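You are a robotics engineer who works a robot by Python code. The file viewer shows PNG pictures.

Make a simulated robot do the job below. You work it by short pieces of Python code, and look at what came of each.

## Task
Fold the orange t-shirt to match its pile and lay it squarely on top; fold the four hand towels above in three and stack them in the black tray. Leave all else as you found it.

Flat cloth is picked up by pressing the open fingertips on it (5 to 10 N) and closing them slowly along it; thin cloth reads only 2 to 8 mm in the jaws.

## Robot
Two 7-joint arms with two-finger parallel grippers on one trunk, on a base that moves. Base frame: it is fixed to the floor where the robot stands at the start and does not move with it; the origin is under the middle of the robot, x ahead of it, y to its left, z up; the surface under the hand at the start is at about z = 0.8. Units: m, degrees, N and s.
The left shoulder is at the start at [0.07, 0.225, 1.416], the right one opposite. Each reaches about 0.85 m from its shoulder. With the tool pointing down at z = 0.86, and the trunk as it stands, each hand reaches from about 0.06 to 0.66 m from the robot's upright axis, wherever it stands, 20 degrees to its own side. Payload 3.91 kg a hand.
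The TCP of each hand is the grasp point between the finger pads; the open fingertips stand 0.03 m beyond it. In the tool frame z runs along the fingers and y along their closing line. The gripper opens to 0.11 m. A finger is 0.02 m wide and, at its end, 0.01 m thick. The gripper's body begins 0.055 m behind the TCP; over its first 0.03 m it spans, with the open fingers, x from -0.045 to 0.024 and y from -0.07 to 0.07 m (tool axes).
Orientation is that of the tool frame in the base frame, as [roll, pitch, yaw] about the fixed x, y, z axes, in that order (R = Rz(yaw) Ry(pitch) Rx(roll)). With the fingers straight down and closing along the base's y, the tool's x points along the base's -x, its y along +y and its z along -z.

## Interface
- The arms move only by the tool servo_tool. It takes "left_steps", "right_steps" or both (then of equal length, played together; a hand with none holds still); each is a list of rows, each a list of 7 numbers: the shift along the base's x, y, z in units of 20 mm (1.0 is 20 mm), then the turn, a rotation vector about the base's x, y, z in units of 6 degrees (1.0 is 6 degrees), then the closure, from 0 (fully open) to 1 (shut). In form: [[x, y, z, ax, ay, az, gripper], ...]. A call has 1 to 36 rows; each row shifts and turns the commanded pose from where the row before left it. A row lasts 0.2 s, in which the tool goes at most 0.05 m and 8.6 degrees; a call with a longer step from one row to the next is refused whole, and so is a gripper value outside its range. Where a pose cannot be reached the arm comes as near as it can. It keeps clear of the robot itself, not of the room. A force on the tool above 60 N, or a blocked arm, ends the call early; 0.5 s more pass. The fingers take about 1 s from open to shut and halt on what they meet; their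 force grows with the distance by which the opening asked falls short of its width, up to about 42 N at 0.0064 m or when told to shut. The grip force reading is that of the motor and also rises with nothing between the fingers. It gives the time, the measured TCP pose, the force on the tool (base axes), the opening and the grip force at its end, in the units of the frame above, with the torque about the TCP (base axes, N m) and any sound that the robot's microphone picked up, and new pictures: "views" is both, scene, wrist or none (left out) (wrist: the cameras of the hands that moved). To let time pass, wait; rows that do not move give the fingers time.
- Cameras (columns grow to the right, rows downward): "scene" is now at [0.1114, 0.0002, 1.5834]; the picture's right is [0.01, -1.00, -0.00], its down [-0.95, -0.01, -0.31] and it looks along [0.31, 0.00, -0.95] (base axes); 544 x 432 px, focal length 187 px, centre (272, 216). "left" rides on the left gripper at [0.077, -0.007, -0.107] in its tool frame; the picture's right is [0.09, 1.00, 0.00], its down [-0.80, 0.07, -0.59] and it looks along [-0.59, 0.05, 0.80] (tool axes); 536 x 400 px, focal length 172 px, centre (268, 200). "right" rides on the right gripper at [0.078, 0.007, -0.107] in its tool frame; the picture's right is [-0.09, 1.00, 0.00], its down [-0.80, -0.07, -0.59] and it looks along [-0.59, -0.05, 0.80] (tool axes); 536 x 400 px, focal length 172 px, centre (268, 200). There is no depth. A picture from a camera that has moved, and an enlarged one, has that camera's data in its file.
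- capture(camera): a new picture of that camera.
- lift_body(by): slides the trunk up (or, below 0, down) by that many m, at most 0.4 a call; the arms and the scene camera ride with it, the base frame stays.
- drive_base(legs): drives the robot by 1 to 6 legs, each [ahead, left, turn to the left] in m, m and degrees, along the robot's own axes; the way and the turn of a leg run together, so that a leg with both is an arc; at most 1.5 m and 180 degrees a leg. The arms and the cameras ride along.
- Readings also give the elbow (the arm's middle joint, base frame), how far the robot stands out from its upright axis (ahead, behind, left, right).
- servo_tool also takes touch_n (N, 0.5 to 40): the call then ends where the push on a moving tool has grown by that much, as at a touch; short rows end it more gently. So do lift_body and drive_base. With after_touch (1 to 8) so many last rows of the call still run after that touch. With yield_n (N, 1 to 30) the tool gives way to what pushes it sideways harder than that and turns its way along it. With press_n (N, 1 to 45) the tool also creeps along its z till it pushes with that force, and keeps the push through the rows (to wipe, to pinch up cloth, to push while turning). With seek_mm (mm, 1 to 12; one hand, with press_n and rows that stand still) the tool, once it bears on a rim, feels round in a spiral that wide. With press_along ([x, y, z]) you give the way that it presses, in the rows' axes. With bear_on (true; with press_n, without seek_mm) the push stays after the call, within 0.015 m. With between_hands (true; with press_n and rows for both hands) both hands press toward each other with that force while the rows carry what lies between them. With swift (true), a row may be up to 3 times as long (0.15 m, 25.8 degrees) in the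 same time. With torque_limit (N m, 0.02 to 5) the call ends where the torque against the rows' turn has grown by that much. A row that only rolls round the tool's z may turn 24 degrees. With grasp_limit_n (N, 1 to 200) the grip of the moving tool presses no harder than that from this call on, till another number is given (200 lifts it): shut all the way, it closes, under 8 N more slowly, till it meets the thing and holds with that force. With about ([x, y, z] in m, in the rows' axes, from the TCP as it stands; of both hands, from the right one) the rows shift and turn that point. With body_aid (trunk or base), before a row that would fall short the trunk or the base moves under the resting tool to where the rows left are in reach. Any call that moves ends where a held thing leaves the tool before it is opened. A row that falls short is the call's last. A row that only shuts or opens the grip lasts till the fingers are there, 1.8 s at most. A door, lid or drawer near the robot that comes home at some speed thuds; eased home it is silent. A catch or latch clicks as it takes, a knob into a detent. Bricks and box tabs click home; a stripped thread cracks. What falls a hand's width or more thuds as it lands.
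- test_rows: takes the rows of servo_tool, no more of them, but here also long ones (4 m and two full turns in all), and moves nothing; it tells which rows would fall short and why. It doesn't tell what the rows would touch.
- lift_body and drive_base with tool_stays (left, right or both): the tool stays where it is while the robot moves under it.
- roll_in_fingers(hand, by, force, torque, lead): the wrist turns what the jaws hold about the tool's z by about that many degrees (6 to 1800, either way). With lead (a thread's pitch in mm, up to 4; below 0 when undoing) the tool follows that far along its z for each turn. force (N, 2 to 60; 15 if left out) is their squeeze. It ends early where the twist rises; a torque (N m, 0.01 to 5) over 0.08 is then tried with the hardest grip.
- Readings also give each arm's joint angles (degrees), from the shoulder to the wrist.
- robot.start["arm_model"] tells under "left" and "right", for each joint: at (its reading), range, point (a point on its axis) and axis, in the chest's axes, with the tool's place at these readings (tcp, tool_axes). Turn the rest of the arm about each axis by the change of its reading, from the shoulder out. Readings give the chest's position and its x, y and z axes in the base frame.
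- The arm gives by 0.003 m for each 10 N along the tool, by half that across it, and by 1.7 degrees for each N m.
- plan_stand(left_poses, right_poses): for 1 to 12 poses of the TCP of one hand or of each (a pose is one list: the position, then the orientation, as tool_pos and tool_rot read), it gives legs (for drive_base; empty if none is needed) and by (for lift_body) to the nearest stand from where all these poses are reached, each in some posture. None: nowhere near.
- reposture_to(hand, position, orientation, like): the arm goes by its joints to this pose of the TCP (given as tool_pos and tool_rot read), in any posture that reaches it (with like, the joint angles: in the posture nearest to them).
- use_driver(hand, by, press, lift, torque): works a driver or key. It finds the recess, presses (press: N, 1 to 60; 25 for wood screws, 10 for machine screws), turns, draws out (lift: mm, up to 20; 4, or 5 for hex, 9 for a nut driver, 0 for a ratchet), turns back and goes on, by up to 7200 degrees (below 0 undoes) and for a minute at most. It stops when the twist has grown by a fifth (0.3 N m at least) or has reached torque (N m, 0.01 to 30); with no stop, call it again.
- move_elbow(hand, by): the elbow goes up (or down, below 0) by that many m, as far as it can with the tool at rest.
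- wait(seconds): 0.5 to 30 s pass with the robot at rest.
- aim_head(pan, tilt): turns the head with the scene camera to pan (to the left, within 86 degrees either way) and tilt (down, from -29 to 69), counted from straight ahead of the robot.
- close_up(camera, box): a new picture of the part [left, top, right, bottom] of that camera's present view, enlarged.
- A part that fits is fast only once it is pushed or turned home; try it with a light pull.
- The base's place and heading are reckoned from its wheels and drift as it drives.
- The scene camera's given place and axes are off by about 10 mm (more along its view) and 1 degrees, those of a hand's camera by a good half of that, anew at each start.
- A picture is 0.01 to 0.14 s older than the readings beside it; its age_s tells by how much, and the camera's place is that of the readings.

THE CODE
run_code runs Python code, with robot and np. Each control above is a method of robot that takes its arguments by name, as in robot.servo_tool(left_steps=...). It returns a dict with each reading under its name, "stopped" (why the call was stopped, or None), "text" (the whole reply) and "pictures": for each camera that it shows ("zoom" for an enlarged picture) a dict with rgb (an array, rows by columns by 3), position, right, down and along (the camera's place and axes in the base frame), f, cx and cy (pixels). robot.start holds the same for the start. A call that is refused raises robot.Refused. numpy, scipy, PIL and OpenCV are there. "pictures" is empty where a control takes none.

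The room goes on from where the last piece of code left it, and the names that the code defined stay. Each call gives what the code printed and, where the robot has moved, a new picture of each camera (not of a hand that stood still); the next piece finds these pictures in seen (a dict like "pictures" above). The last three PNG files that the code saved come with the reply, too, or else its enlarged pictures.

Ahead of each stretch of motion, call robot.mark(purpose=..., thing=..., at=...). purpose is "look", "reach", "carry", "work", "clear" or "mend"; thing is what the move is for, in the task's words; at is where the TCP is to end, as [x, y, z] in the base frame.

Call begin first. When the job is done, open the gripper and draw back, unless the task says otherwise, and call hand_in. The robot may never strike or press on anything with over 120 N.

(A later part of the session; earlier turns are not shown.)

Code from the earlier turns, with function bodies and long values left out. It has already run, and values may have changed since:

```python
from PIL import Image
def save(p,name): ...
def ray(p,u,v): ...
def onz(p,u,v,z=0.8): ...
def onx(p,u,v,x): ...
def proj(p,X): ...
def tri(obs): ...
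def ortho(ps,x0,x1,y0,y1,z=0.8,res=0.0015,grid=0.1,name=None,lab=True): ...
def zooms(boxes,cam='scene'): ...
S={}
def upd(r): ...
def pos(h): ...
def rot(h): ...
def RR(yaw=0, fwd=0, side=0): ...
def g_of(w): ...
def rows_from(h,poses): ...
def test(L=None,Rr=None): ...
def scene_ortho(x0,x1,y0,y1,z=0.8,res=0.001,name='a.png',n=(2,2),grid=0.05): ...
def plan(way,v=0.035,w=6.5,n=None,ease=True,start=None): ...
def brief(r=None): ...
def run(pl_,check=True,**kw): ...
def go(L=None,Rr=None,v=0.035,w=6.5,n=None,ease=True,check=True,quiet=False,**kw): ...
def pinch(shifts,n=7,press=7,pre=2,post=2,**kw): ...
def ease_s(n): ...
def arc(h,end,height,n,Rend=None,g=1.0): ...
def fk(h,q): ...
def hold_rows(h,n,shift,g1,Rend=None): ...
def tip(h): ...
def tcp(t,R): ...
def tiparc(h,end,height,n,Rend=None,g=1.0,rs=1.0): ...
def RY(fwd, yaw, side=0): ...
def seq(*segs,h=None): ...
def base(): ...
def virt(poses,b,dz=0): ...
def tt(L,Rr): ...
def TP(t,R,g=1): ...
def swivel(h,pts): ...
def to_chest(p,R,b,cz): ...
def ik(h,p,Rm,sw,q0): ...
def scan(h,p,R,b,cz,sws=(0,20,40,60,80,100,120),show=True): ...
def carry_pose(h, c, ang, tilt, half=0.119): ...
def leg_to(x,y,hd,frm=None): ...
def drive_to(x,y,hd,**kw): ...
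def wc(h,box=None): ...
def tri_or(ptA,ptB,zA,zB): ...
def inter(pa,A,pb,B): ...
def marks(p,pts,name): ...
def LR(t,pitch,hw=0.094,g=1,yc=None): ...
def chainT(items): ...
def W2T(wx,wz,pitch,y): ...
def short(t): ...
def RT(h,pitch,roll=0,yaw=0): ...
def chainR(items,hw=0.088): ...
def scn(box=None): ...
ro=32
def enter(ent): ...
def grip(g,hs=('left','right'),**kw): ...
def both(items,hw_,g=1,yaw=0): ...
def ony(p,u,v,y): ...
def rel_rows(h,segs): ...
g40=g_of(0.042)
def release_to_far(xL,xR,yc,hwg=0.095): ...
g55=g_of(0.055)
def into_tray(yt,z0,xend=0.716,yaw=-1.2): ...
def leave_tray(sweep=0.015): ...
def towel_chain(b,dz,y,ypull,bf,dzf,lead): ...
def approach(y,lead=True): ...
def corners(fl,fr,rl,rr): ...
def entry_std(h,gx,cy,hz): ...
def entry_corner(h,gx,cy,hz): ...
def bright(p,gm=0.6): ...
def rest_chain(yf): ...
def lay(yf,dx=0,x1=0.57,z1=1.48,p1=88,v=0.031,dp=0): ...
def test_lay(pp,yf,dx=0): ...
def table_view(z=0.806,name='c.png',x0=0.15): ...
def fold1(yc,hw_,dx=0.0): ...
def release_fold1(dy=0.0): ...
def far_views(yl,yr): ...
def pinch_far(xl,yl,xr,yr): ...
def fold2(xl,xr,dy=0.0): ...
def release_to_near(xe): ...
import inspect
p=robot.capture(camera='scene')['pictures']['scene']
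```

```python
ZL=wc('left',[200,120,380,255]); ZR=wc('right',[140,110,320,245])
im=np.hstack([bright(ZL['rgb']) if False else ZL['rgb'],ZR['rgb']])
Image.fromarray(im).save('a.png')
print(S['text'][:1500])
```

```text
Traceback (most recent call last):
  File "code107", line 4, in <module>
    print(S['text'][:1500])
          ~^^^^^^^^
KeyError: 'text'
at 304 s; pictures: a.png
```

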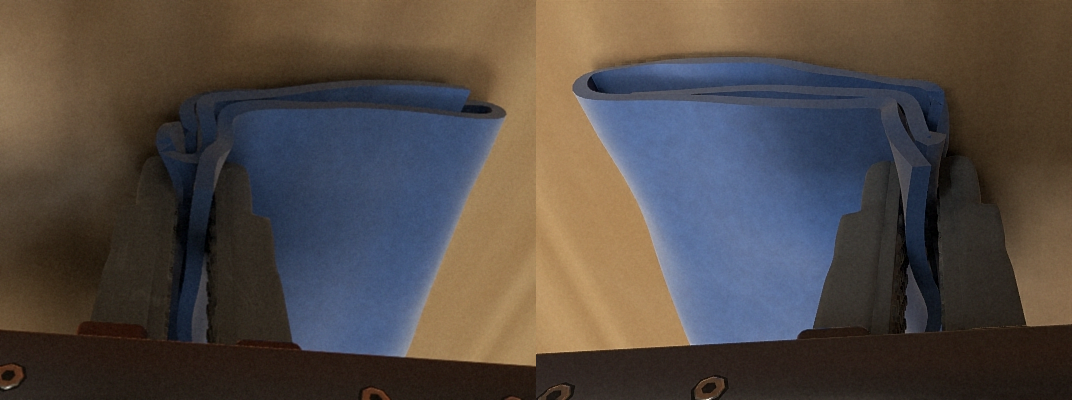

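```python
tl,tr=tip('left'),tip('right'); hw=(tl[1]-tr[1])/2; yc=(tl[1]+tr[1])/2
print(hw,yc)
robot.mark(purpose="carry",thing="blue hand towel, folded",at=list(map(float,tcp([0.48,yc+hw,1.025],RT('left',35,0)))))
r=go(*both([([0.385,yc,0.875],18,0),([0.44,yc,0.965],26,0),([0.48,yc,1.025],35,0)],hw),v=0.025)
```

```text
0.09391099337592664 -0.2595749260223412
left [ 0.4638 -0.1648  1.048 ] [144.8, -0.3, 90.0] F [-0.9, 0.2, -2.2] w 0.0086 gf 41.9 elb [0.39, 0.088, 1.386]
right [ 0.464  -0.355   1.0477] [-145.4, -0.2, -90.3] F [-0.4, 2.3, -0.9] w 0.0079 gf 13.6 elb [0.369, -0.634, 1.321]
t 306.9 base [0.0428, -0.2536, -0.0] chest [0.0496, -0.255, 1.3653]
  > left joints allow a turn about the tool's z of: [290.0, -80.0]
  > right joints allow a turn about the tool's z of: [80.0, -280.0]
  > stops so far: 1
at 307 s; pictures: scene, right, left
```

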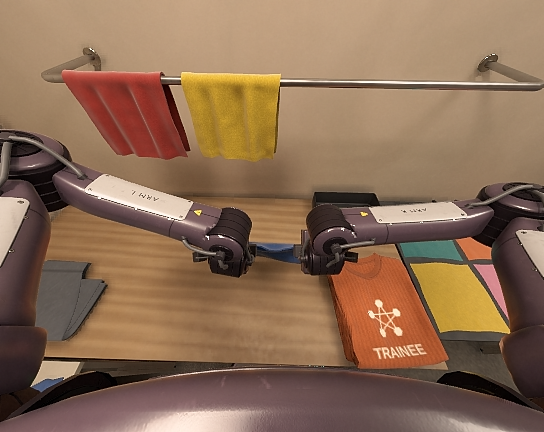

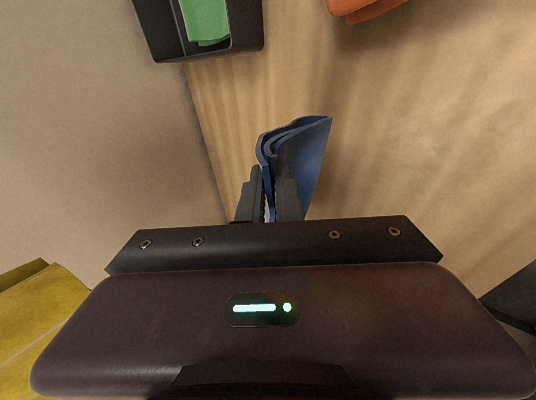

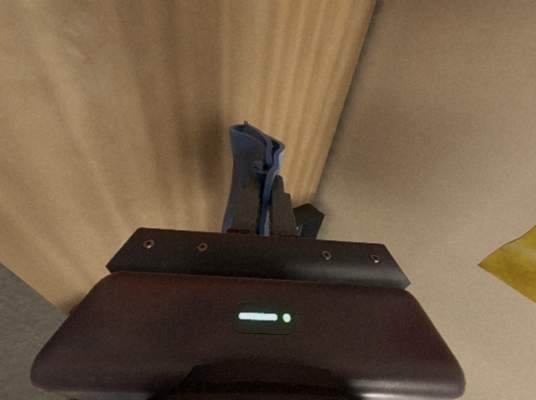

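```python
ZL=wc('left',[180,100,360,240]); ZR=wc('right',[190,100,370,240])
im=np.hstack([ZL['rgb'],ZR['rgb']]).astype(float); im=np.clip(255*(im/255)**0.7,0,255).astype(np.uint8)
Image.fromarray(im).save('a.png')
print(S.keys())
```

```text
dict_keys(['stopped', 'time_s', 'left_tool_pos', 'left_tool_rot', 'left_contact_force', 'left_wrist_torque', 'left_grip_width', 'left_grip_force', 'left_joint angles', 'left_elbow', 'right_tool_pos', 'right_tool_rot', 'right_contact_force', 'right_wrist_torque', 'right_grip_width', 'right_grip_force', 'right_joint angles', 'right_elbow', 'trunk travel left (down, up)', 'robot x, y, heading', 'stands out', 'chest position', 'chest axes', 'head pan, tilt', "left joints allow a turn about the tool's z of", "right joints allow a turn about the tool's z of", 'stopped in row 7 (right hand)', 'left_mean force', 'right_mean force', 'stops so far', 'stopped in leg 1', 'right hand out of reach, approached as far as the arm can'])
at 309 s; pictures: a.png
```

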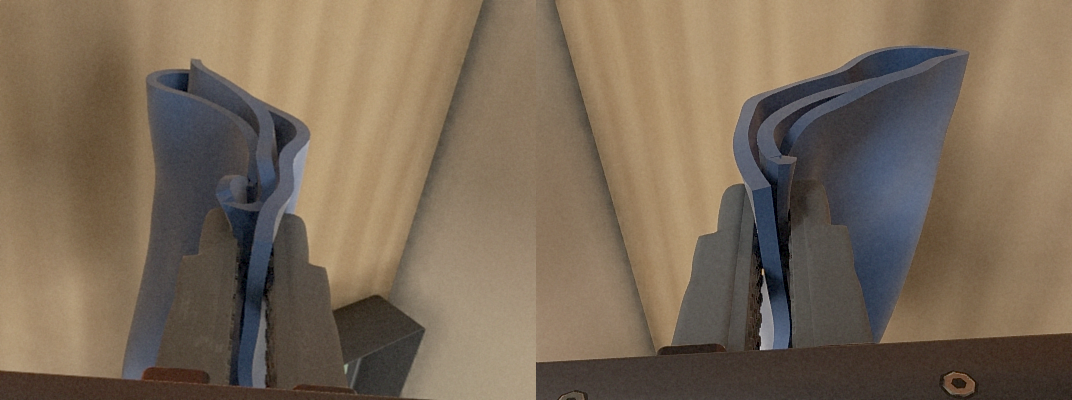

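```python
robot.mark(purpose="carry",thing="blue hand towel, folded",at=[0.596,-0.357,1.048])
r=drive_to(0.175,-0.445,0); brief(r)
ps,raw=scene_ortho(0.5,0.98,-0.85,-0.35,z=0.88)
```

```text
left [ 0.5988 -0.3592  1.0467] [144.9, -0.1, 89.7] F [-1.7, 1.0, -1.4] w 0.0086 gf 42.3 elb [0.525, -0.103, 1.385]
right [ 0.5973 -0.5493  1.0461] [-145.3, 0.0, -90.4] F [-0.1, 3.3, -0.8] w 0.0079 gf 13.9 elb [0.498, -0.828, 1.32]
t 310.8 base [0.1773, -0.4455, -0.4] chest [0.184, -0.4469, 1.3652]
  > stops so far: 1
at 311 s; pictures: scene, right, left, a.png
```

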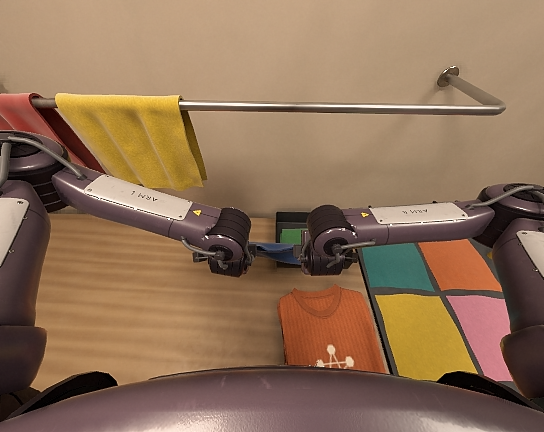

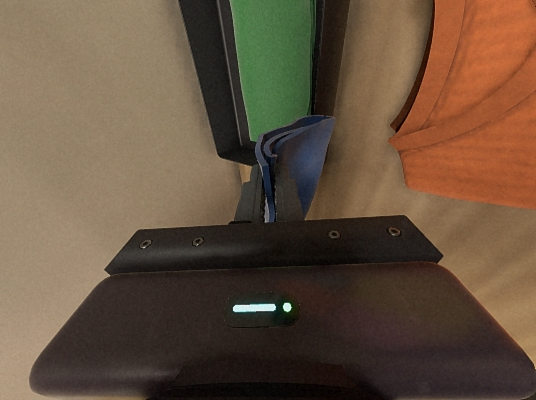

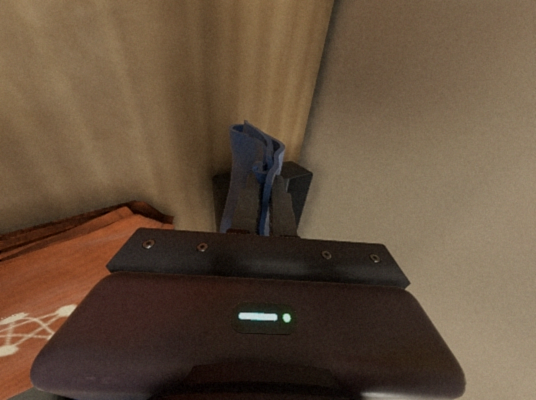

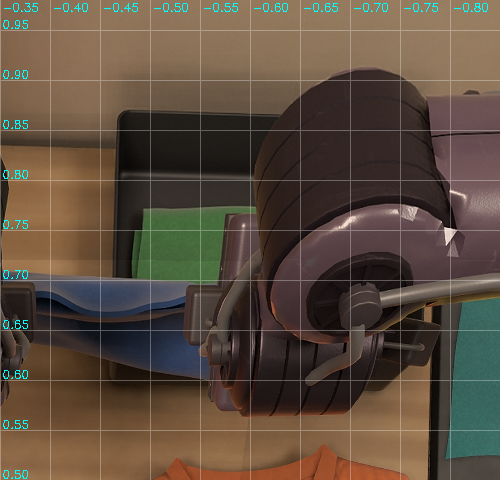

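```python
robot.mark(purpose="carry",thing="blue hand towel, folded",at=list(map(float,tcp([0.716,-0.612+hw,0.843],RT('left',12,0)))))
r=run(into_tray(-0.612,0.819),views='both'); brief(r)
```

```text
left [ 0.7108 -0.5182  0.873 ] [167.6, 0.0, 88.8] F [-1.8, -1.1, 0.4] w 0.008 gf 40.4 elb [0.524, -0.299, 1.272]
right [ 0.7061 -0.7044  0.8733] [-167.6, 0.3, -91.2] F [-0.3, 2.8, 0.1] w 0.0078 gf 13.4 elb [0.463, -0.864, 1.289]
t 316.9 base [0.1773, -0.4454, -0.4] chest [0.1833, -0.4474, 1.3648]
  > left joints allow a turn about the tool's z of: [260.0, -210.0]
  > right joints allow a turn about the tool's z of: [310.0, -230.0]
  > stops so far: 1
at 317 s; pictures: scene, right, left
```

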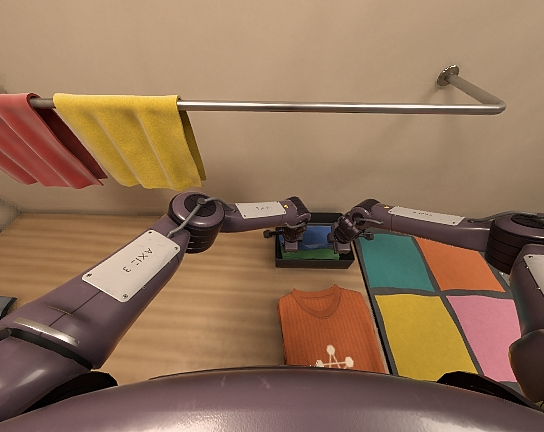

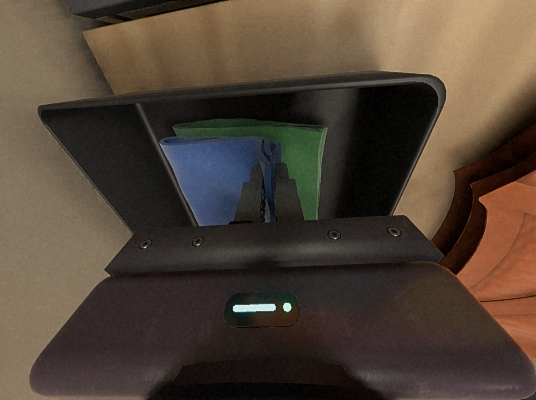

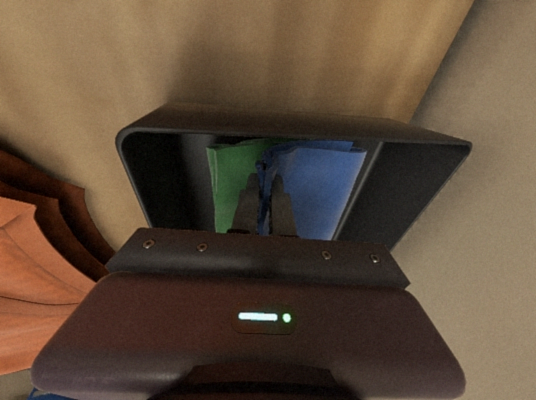

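```python
ZL=wc('left',[190,110,400,250]); ZR=wc('right',[140,100,350,240])
im=np.hstack([ZL['rgb'],ZR['rgb']]).astype(float); im=np.clip(255*(im/255)**0.7,0,255).astype(np.uint8)
Image.fromarray(im).save('a.png')
ZS=scn([270,205,360,275]); save(ZS,'b.png')
print(ZL['rgb'].shape,ZS['rgb'].shape)
```

```text
(400, 536, 3) (432, 544, 3)
at 317 s; pictures: a.png, b.png
```

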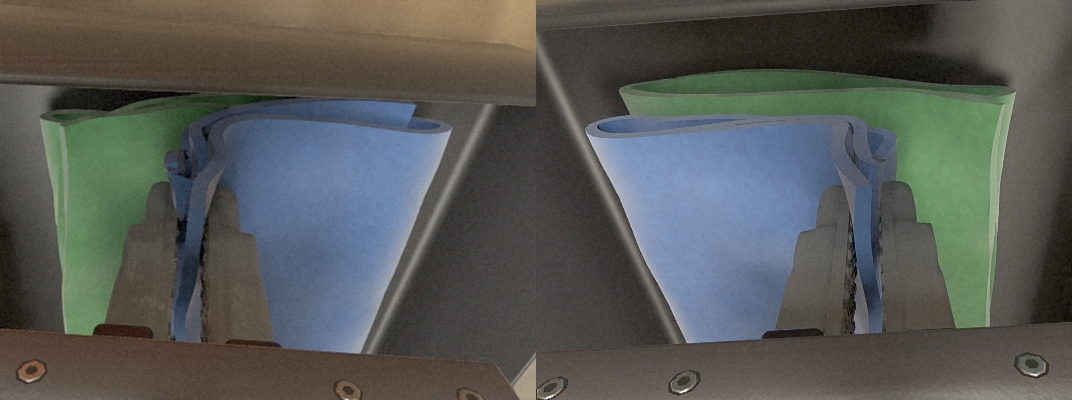

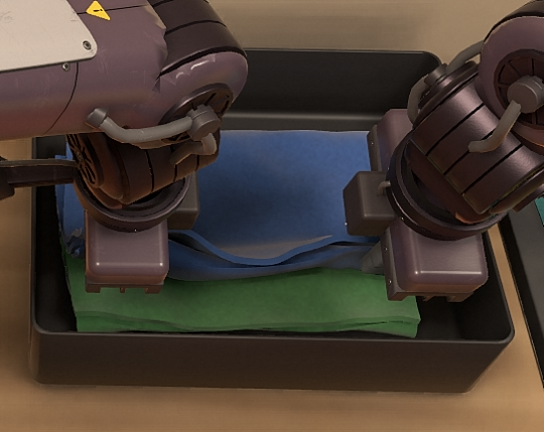

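```python
print('blue far R',onz(ZR,(52,128),0.828),'green far R',onz(ZR,(84,90),0.812),'green near R',onz(ZR,(478,95),0.815))
print('blue far L',onz(ZL,(450,128),0.828),'green near L',onz(ZL,(42,117),0.815))
print('scene: blue far',onz(ZS,(230,131),0.83),onz(ZS,(365,133),0.83),'green near',onz(ZS,(78,328),0.812),onz(ZS,(420,330),0.812))
print(tip('left'),tip('right'))
```

```text
Traceback (most recent call last):
  File "code113", line 1, in <module>
    print('blue far R',onz(ZR,(52,128),0.828),'green far R',onz(ZR,(84,90),0.812),'green near R',onz(ZR,(478,95),0.815))
                       ~~~^^^^^^^^^^^^^^^^^^^
  File "code5", line 8, in onz
    d=ray(p,u,v); o=np.array(p['position']); return o+d*(z-o[2])/d[2]
  File "code5", line 5, in ray
    d=np.array(p['along'])+np.array(p['right'])*(u-p['cx'])/p['f']+np.array(p['down'])*(v-p['cy'])/p['f']
                                                 ~^~~~~~~~
TypeError: unsupported operand type(s) for -: 'tuple' and 'float'
at 317 s; pictures: none, as the robot has not moved
```

```python
print('blue far R',onz(ZR,52,128,0.828),'green far R',onz(ZR,84,90,0.812),'green near R',onz(ZR,478,95,0.815))
print('blue far L',onz(ZL,450,128,0.828),'green near L',onz(ZL,42,117,0.815))
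print('scene: blue far',onz(ZS,230,131,0.83),onz(ZS,365,133,0.83),'green near',onz(ZS,78,328,0.812),onz(ZS,420,330,0.812))
print(tip('left'),tip('right'))
```

```text
blue far R [ 0.8266 -0.7306  0.828 ] green far R [ 0.8184 -0.7404  0.812 ] green near R [ 0.6645 -0.7308  0.815 ]
blue far L [ 0.829  -0.4934  0.828 ] green near L [ 0.6687 -0.492   0.815 ]
scene: blue far [ 0.8297 -0.6205  0.83  ] [ 0.8271 -0.7256  0.83  ] green near [ 0.6732 -0.496   0.812 ] [ 0.6701 -0.7381  0.812 ]
[ 0.7172 -0.5183  0.8437] [ 0.7125 -0.7044  0.844 ]
at 317 s; pictures: none, as the robot has not moved
```

```python
robot.mark(purpose="clear",thing="blue hand towel, folded",at=list(map(float,tcp([0.60,-0.518,0.945],RT('left',25,18)))))
r=leave_tray(); brief(r)
ps,raw=scene_ortho(0.5,0.98,-0.85,-0.35,z=0.83)
```

```text
left [ 0.5858 -0.5073  0.9711] [154.1, 16.3, 82.3] F [-0.9, -0.3, -1.5] w 0.036 gf 0.0 elb [0.539, -0.158, 1.32]
right [ 0.5868 -0.714   0.9719] [-154.2, 16.0, -82.3] F [0.6, 1.5, -0.1] w 0.0359 gf 0.0 elb [0.296, -0.966, 1.343]
t 321.1 base [0.1773, -0.4454, -0.4] chest [0.1819, -0.4473, 1.3651]
  > left joints allow a turn about the tool's z of: [280.0, -270.0]
  > right joints allow a turn about the tool's z of: [150.0, -190.0]
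  > stops so far: 1
at 321 s; pictures: scene, right, left, a.png
```

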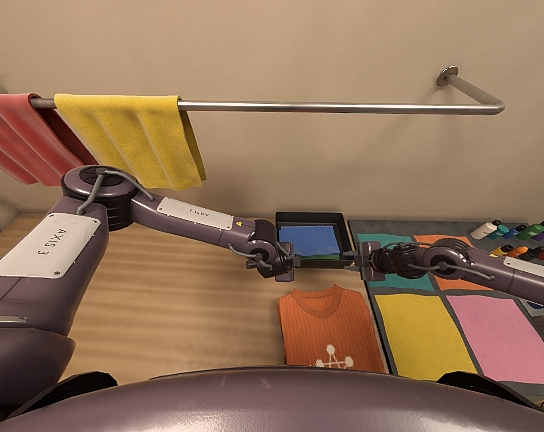

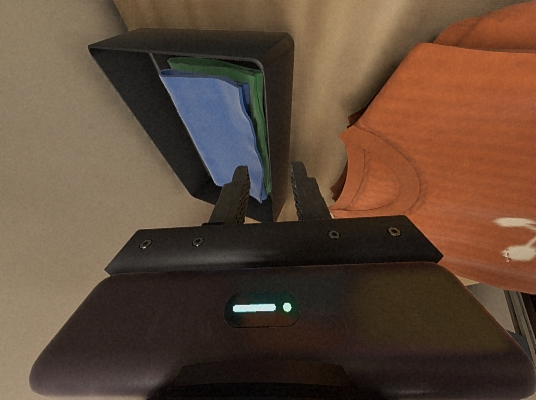

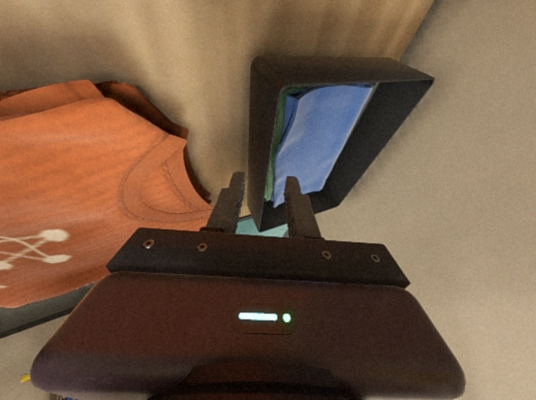

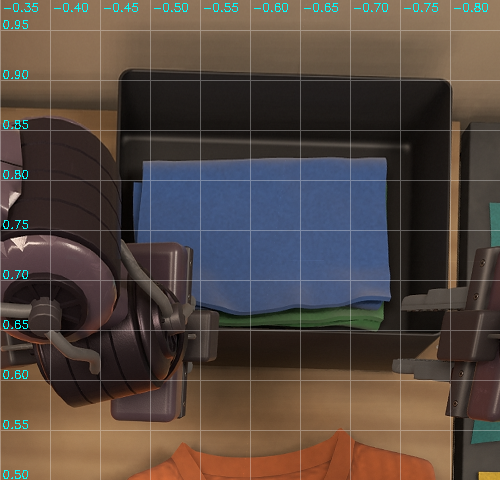

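```python
ZL=wc('left',[245,70,405,220]); ZR=wc('right',[140,45,310,215])
im=np.hstack([ZL['rgb'][:,:],ZR['rgb']]) if ZL['rgb'].shape[0]==ZR['rgb'].shape[0] else None
if im is not None:
    im=np.clip(255*(im.astype(float)/255)**0.7,0,255).astype(np.uint8); Image.fromarray(im).save('a.png')
else:
    save(ZL,'a.png'); save(ZR,'c.png')
ZS=scn([270,205,360,275]); save(ZS,'b.png')
```

```text
at 321 s; pictures: a.png, b.png
```

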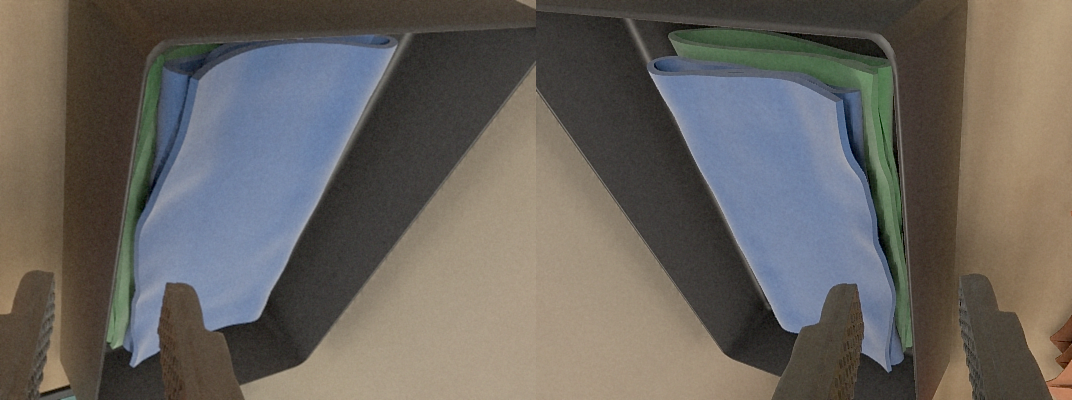

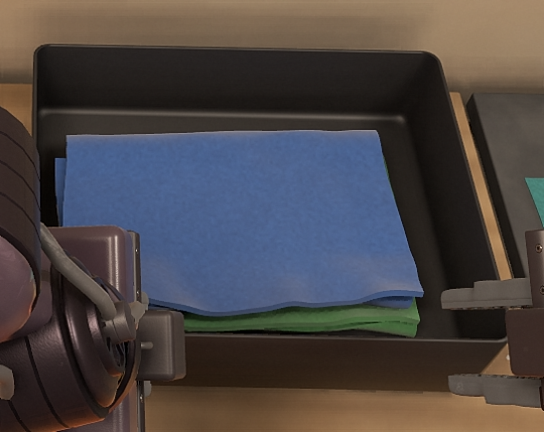

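```python
robot.mark(purpose="reach",thing="yellow hand towel",at=[0.41,-0.20,0.97])
r=drive_to(0.0,-0.14,0); brief(r)
ZS=scn([200,60,340,190]); save(ZS,'a.png')
print(S['left_joint angles'],S['right_joint angles'])
```

```text
left [ 0.4175 -0.1985  0.9719] [154.1, 16.3, 81.7] F [0.5, -1.4, -1.2] w 0.036 gf 0.1 elb [0.374, 0.151, 1.32]
right [ 0.4164 -0.4049  0.9724] [-154.1, 16.0, -82.8] F [1.2, 0.7, -1.6] w 0.0359 gf 0.0 elb [0.124, -0.6559, 1.343]
t 323.9 base [0.0093, -0.1333, -0.9] chest [0.0137, -0.1347, 1.3652]
  > stops so far: 1
[82.8, 15.9, -115.0, 108.2, -43.6, -37.8, 76.8] [73.0, 82.7, -108.8, 120.9, -28.1, -14.6, 19.4]
at 324 s; pictures: scene, right, left, a.png
```

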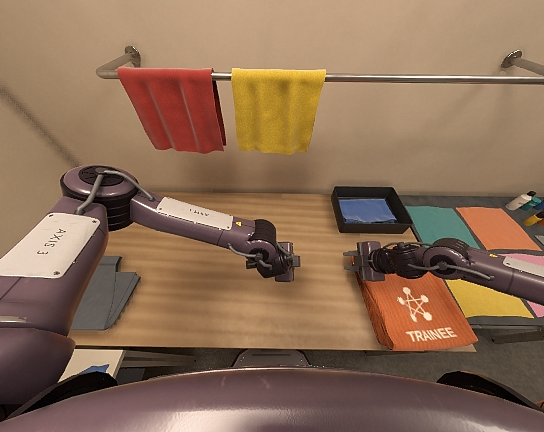

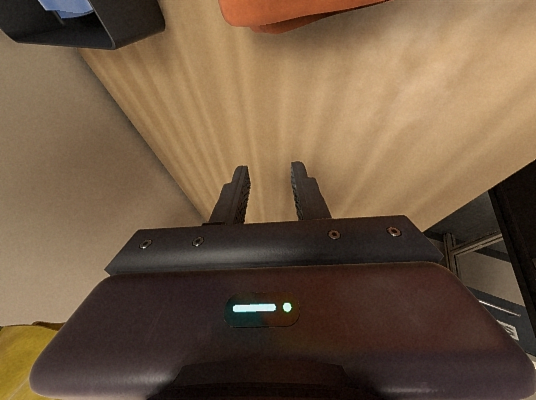

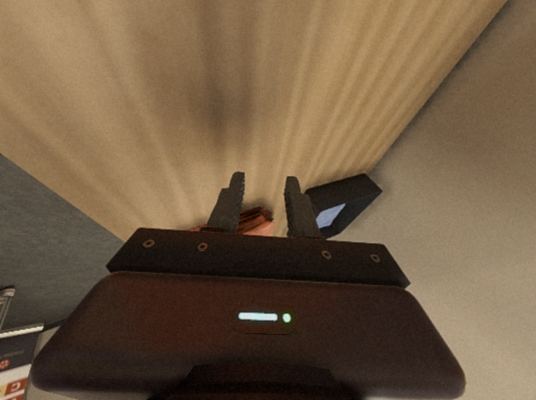

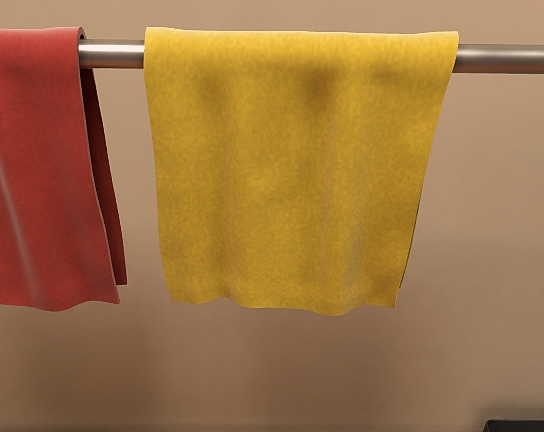

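```python
print(onx(ZS,171,301,0.70),onx(ZS,396,306,0.70),onx(ZS,146,45,0.705),onx(ZS,458,48,0.705))
y=(onx(ZS,171,301,0.70)[1]+onx(ZS,396,306,0.70)[1])/2; print(y)
pp=approach(y); print(len(pp['left']))
t=robot.test_rows(**{h+'_steps':rows_from(h,pp[h]) for h in pp}); print(t['text'])
```

```text
[ 0.7    -0.0394  1.2083] [ 0.7    -0.2616  1.2004] [ 0.705  -0.049   1.4134] [ 0.705  -0.2765  1.4105]
-0.15052915869803163
22
every row is in reach
at 324 s; pictures: scene
```

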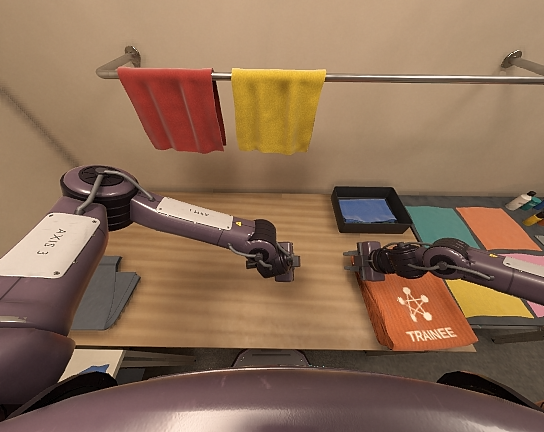

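```python
robot.mark(purpose="reach",thing="yellow hand towel",at=list(map(float,tcp([0.665,y+0.10,1.13],RT('left',145,ro)))))
r=run(pp,views='both'); brief(r)
print(S['left_joint angles'],S['right_joint angles'])
ZL=wc('left',[150,60,400,250]); ZR=wc('right',[140,50,390,240]); ZS=scn([200,60,340,190])
save(ZL,'a.png'); save(ZR,'b.png'); save(ZS,'c.png')
```

```text
left [ 0.6521 -0.0349  1.1075] [39.6, -25.7, 70.3] F [-3.6, 0.2, -2.3] w 0.036 gf 0.1 elb [0.278, 0.089, 1.136]
right [ 0.6529 -0.2672  1.1082] [-39.7, -25.7, -70.3] F [0.5, 1.6, -0.1] w 0.0359 gf 0.1 elb [0.273, -0.371, 1.138]
t 329.7 base [0.0093, -0.1332, -0.9] chest [0.0162, -0.1338, 1.3654]
  > left joints allow a turn about the tool's z of: [140.0, -330.0]
  > right joints allow a turn about the tool's z of: [320.0, -140.0]
  > stops so far: 1
[37.9, 3.2, -49.8, 23.4, 69.6, 71.6, -33.5] [38.3, 4.2, -46.1, 23.3, 65.2, 75.9, -34.4]
at 330 s; pictures: scene, right, left, a.png, b.png, c.png
```

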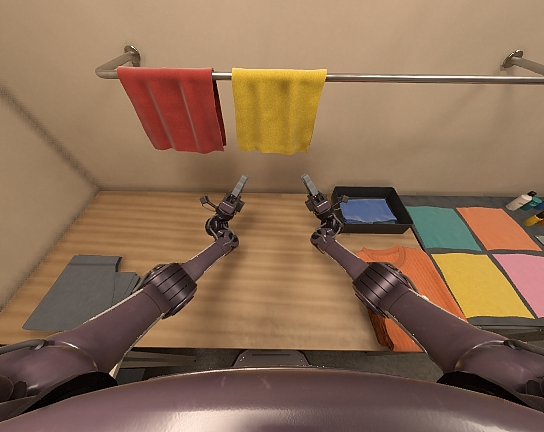

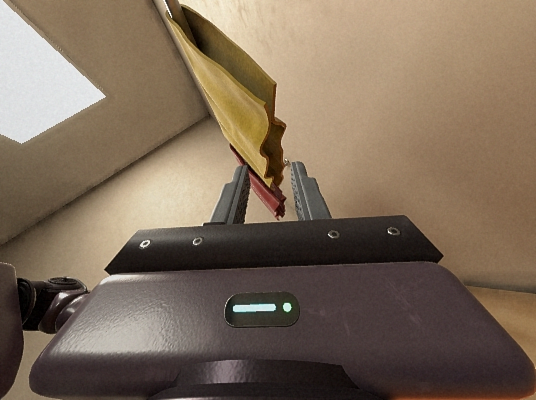

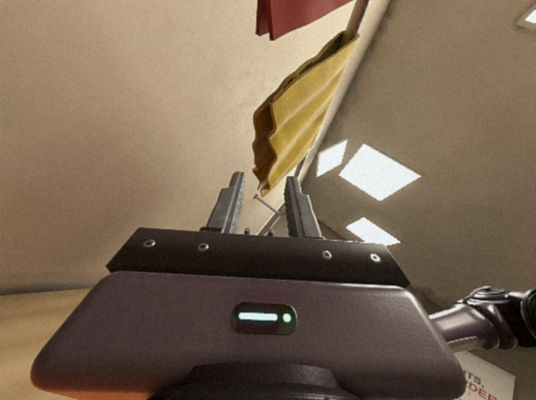

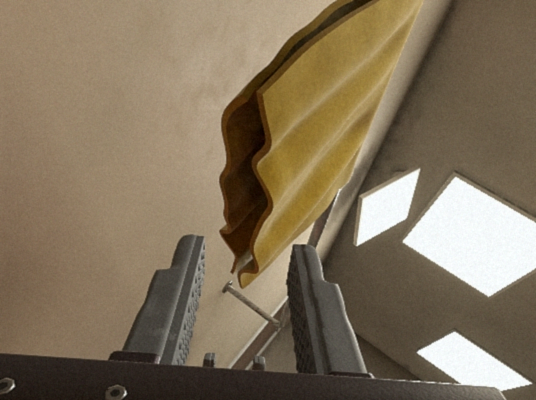

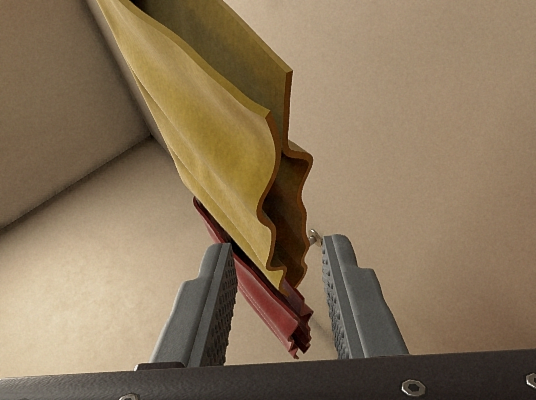

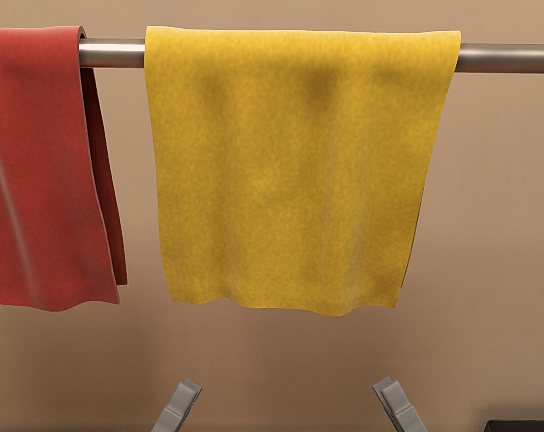

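```python
FL,FR=corners([(259,93),(281,292),(172,301)],[(241,287),(270,110),(397,307)],[(223,115),(297,287)],[(232,272),(291,70)])
```

```text
FL [ 0.7132 -0.037   1.2007] FR [ 0.7098 -0.2619  1.1918] RL [ 0.7262 -0.0488  1.1894] RR [ 0.7295 -0.2644  1.2002]
left view y from -0.010000000000000002  right view y from -0.17
at 330 s; pictures: a.png, b.png
```

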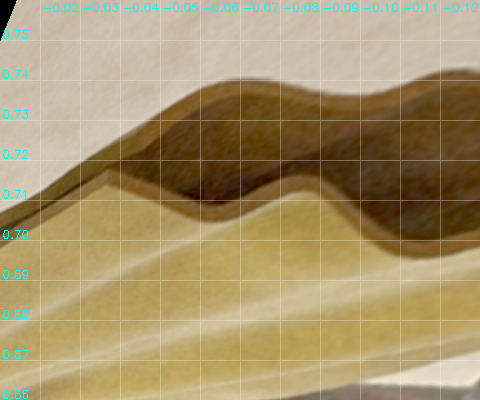

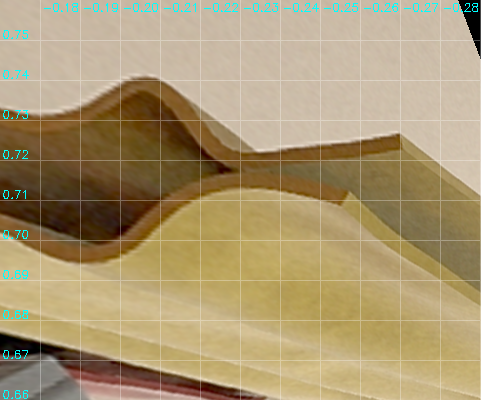

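```python
def entry(h,gx,cy,hz,w=0.04,inw=0.019):
    s=1 if h=='left' else -1; R=RT(h,145,ro); d=R.apply([0,0,1]); off=w/2+0.005; g=g_of(w)
    c=np.array([gx-off*0.82,cy-s*inw,hz+0.002+off*0.57])
    return [TP(c+[-0.002,0,-0.035],R,g),TP(c,R,g),TP(c+0.012*d,R,g),TP(c+0.024*d,R,g)]
print(g_of(0.04),g40)
E=entry('left',0.720,FL[1],1.2)
robot.mark(purpose="reach",thing="yellow hand towel, front left corner",at=list(map(float,E[-1][0])))
r=go(E,None,v=0.012,views='both')
ZL=wc('left',[170,90,370,250]); save(bright(ZL),'a.png')
ZR=wc('right',[190,60,350,230]); save(bright(ZR),'b.png')
```

```text
0.6363636363636364 0.6181818181818182
left [ 0.6969 -0.0534  1.2131] [39.7, -25.6, 70.2] F [-4.0, -0.7, -3.2] w 0.039 gf 0.0 elb [0.311, 0.155, 1.18]
right [ 0.6531 -0.2667  1.108 ] [-39.7, -25.7, -70.3] F [0.7, 1.0, 0.9] w 0.0359 gf 0.1 elb [0.273, -0.371, 1.138]
t 333.3 base [0.0093, -0.1332, -0.9] chest [0.0165, -0.1334, 1.3651]
  > left joints allow a turn about the tool's z of: [150.0, -330.0]
  > stops so far: 1
at 334 s; pictures: scene, left, a.png, b.png
```

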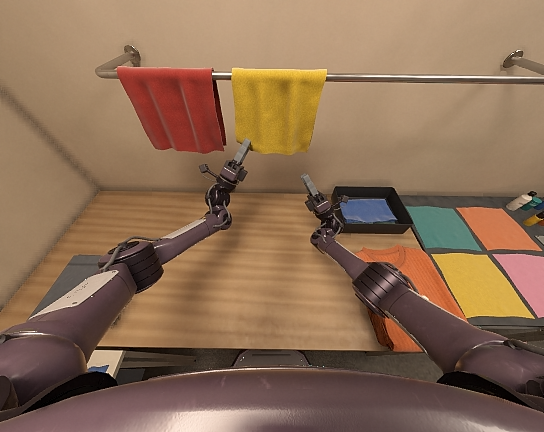

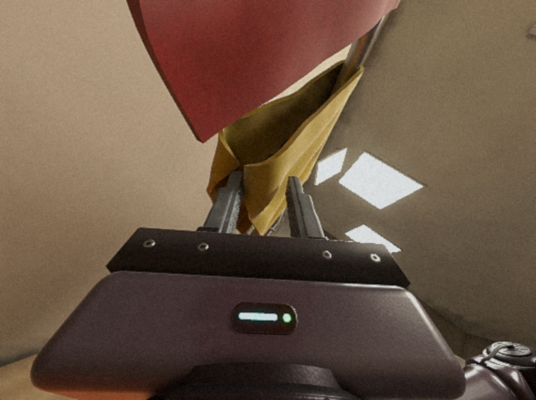

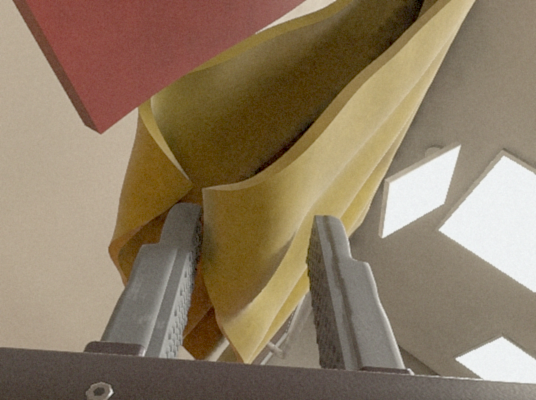

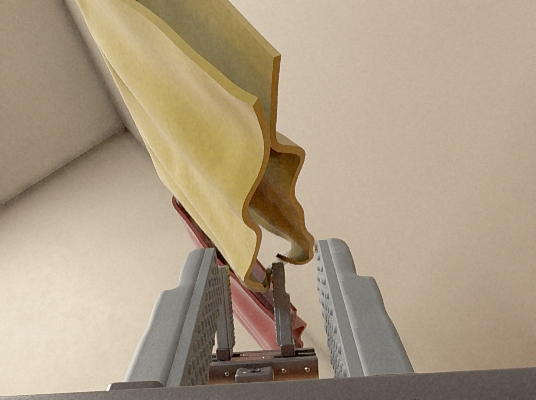

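```python
r=grip(1.0,hs=('left',)); print(S['left_grip_width'])
t=tip('left'); print(t)
robot.mark(purpose="work",thing="yellow hand towel",at=list(map(float,tcp([t[0]-0.05,t[1],t[2]+0.006],RT('left',143,ro)))))
r=go([TP([t[0]-0.05,t[1],t[2]+0.006],RT('left',143,ro),1)],None,v=0.015,views='both')
ZL=wc('left',[150,60,400,250]); ZR=wc('right',[140,50,390,240]); ZS=scn([200,60,340,190])
save(bright(ZL),'a.png'); save(bright(ZR),'b.png'); save(ZS,'c.png')
```

```text
0.0046
[ 0.7122 -0.069   1.234 ]
left [ 0.6462 -0.0533  1.2202] [41.7, -25.1, 69.1] F [-3.9, -0.4, -2.8] w 0.0046 gf 31.3 elb [0.291, 0.222, 1.192]
right [ 0.6532 -0.2665  1.1081] [-39.7, -25.7, -70.3] F [1.1, 0.7, 1.1] w 0.0359 gf 0.1 elb [0.273, -0.37, 1.138]
t 337.1 base [0.0093, -0.1332, -0.9] chest [0.0163, -0.1333, 1.3651]
  > left joints allow a turn about the tool's z of: [140.0, -310.0]
  > stops so far: 1
at 337 s; pictures: scene, left, a.png, b.png, c.png
```

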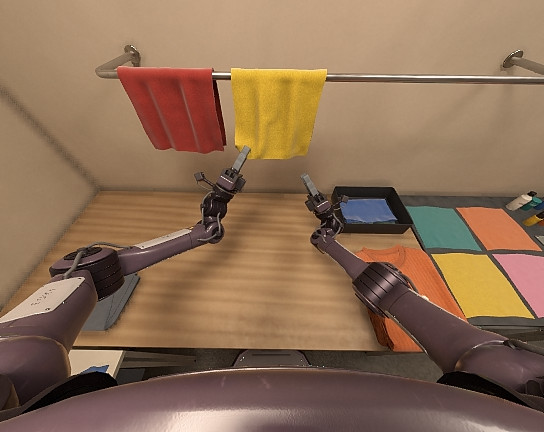

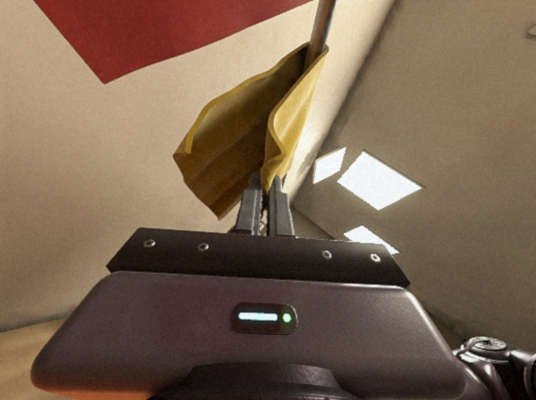

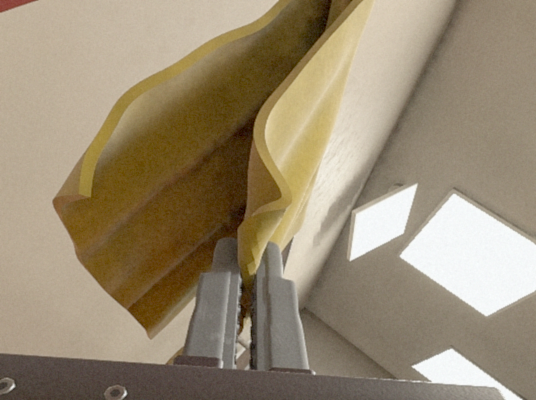

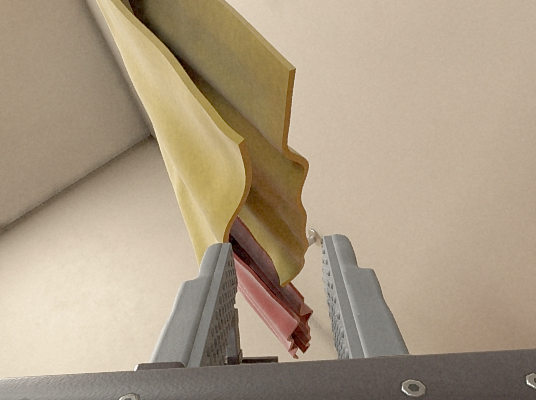

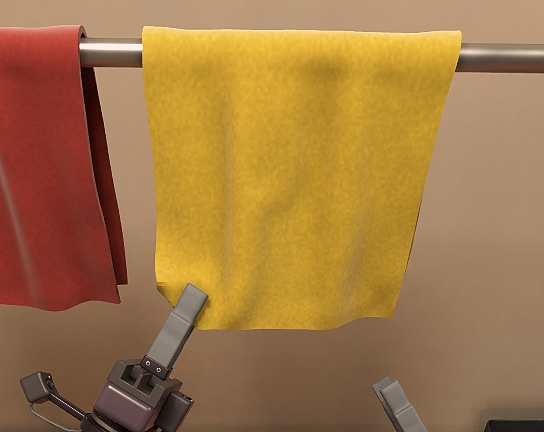

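```python
FR=tri([(ZR,241,141),(ZS,393,318)]); print(FR)
ortho([bright(ZR)],0.65,0.75,-0.29,-0.17,z=FR[2],res=0.00025,grid=0.01,name='b.png')
```

```text
[ 0.6924 -0.2554  1.19  ]
at 337 s; pictures: b.png
```

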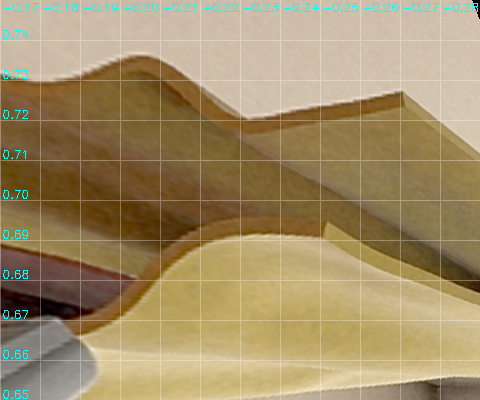

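```python
E=entry('right',0.705,-0.255,1.191)
robot.mark(purpose="reach",thing="yellow hand towel, front right corner",at=list(map(float,E[-1][0])))
r=go(None,E,v=0.012,views='both')
ZR=wc('right',[170,80,370,240]); save(bright(ZR),'b.png')
ZS=scn([220,110,330,190]); save(ZS,'c.png')
```

```text
left [ 0.6464 -0.0539  1.2194] [41.7, -25.1, 69.1] F [-3.6, -0.3, -2.0] w 0.0046 gf 31.4 elb [0.291, 0.221, 1.191]
right [ 0.6814 -0.2391  1.2036] [-39.3, -25.8, -70.5] F [0.8, 0.9, 0.1] w 0.0398 gf 0.0 elb [0.297, -0.435, 1.175]
t 339.9 base [0.0093, -0.1332, -0.9] chest [0.0163, -0.1335, 1.3653]
  > right joints allow a turn about the tool's z of: [330.0, -150.0]
  > stops so far: 1
at 340 s; pictures: scene, right, b.png, c.png
```

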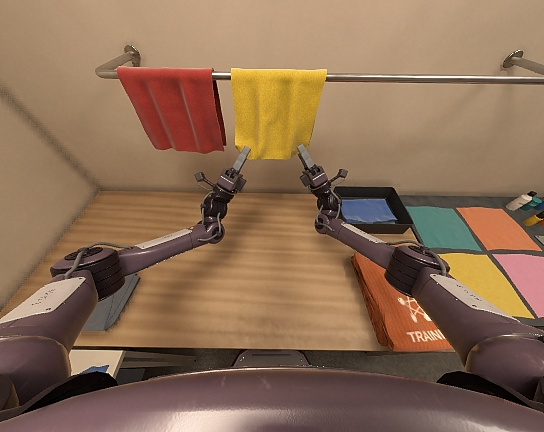

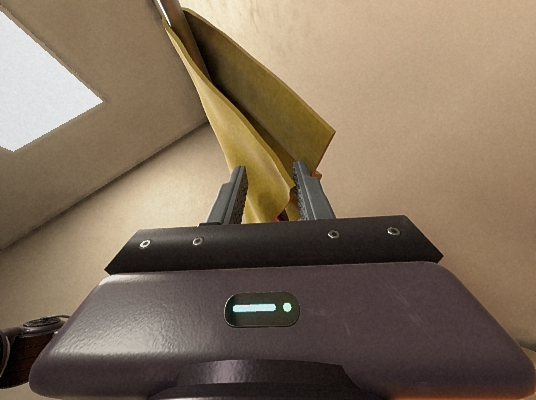

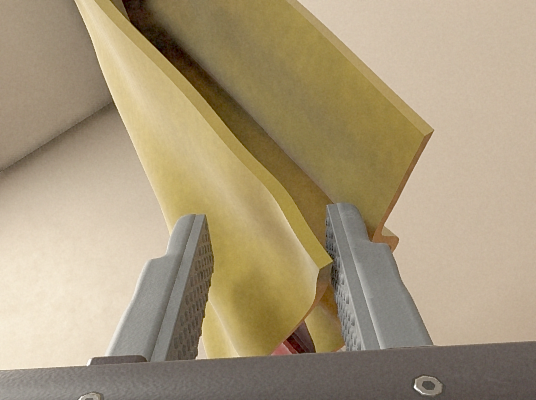

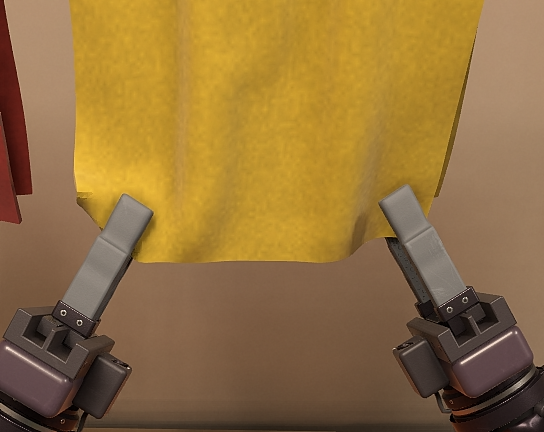

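```python
r=grip(1.0,hs=('right',)); brief(r)
ZL=wc('left',[190,110,350,250]); ZR=wc('right',[190,100,350,240])
Image.fromarray(np.hstack([bright(ZL)['rgb'],bright(ZR)['rgb']])).save('a.png')
ZS=scn([220,110,330,190]); save(ZS,'c.png')
print(tip('left'),tip('right'))
```

```text
left [ 0.6465 -0.0538  1.2193] [41.7, -25.1, 69.1] F [-3.5, -0.3, -2.0] w 0.0046 gf 30.7 elb [0.291, 0.221, 1.191]
right [ 0.6817 -0.239   1.2035] [-39.4, -25.7, -70.4] F [0.7, 0.8, -0.1] w 0.003 gf 42.1 elb [0.297, -0.435, 1.175]
t 341.9 base [0.0093, -0.1332, -0.9] chest [0.0164, -0.1334, 1.3653]
  > right joints allow a turn about the tool's z of: [330.0, -150.0]
  > stops so far: 1
[ 0.6618 -0.0698  1.2396] [ 0.6963 -0.2231  1.2244]
at 342 s; pictures: scene, right, a.png, c.png
```

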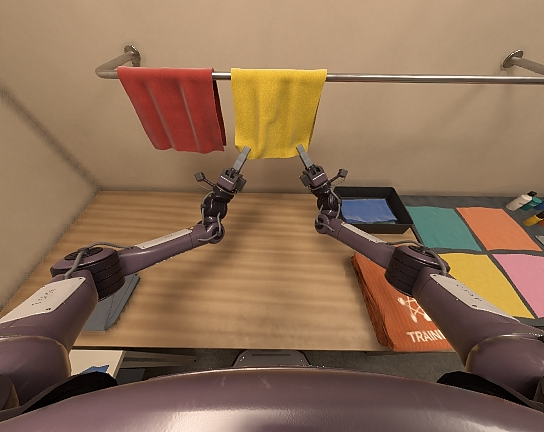

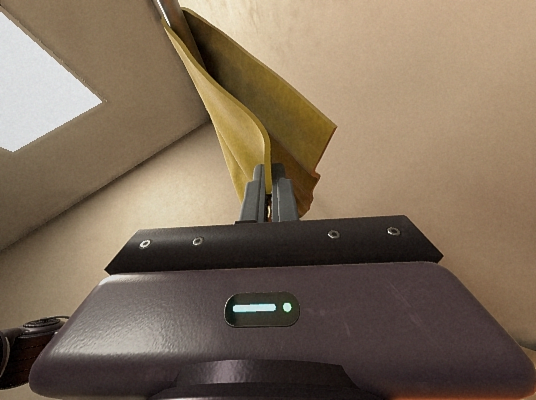

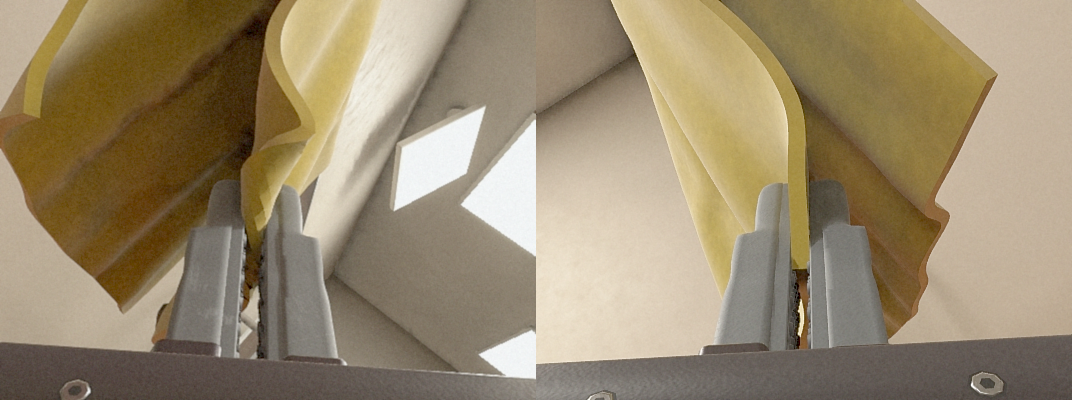

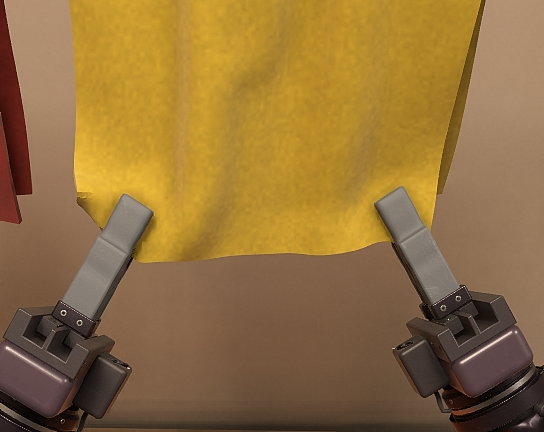

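```python
yg=-0.146; hw=0.082
L,Rr=both([([0.64,yg,1.25],138,ro),([0.57,yg,1.32],130,ro),([0.51,yg,1.45],118,ro),([0.47,yg,1.58],110,ro),([0.45,yg,1.69],105,ro)],hw)
robot.mark(purpose="carry",thing="yellow hand towel",at=list(map(float,L[-1][0])))
r=go(L,Rr,v=0.03,views='both')
print(S['left_joint angles'],S['right_joint angles'])
```

```text
left [ 0.4248 -0.0477  1.6839] [77.3, -8.3, 58.7] F [-2.7, -1.0, -3.4] w 0.0046 gf 30.5 elb [0.298, 0.288, 1.437]
right [ 0.4248 -0.2441  1.683 ] [-77.2, -7.7, -58.8] F [0.9, 2.2, -0.8] w 0.0029 gf 42.0 elb [0.203, -0.616, 1.457]
t 349.2 base [0.0093, -0.1332, -0.9] chest [0.0138, -0.134, 1.3653]
  > left joints allow a turn about the tool's z of: [210.0, -140.0]
  > right joints allow a turn about the tool's z of: [140.0, -210.0]
  > stops so far: 1
[104.0, 43.8, -26.4, 122.5, -74.7, -27.0, 31.0] [120.6, 61.0, -51.1, 124.4, -54.6, -16.3, 35.4]
at 349 s; pictures: scene, right, left
```

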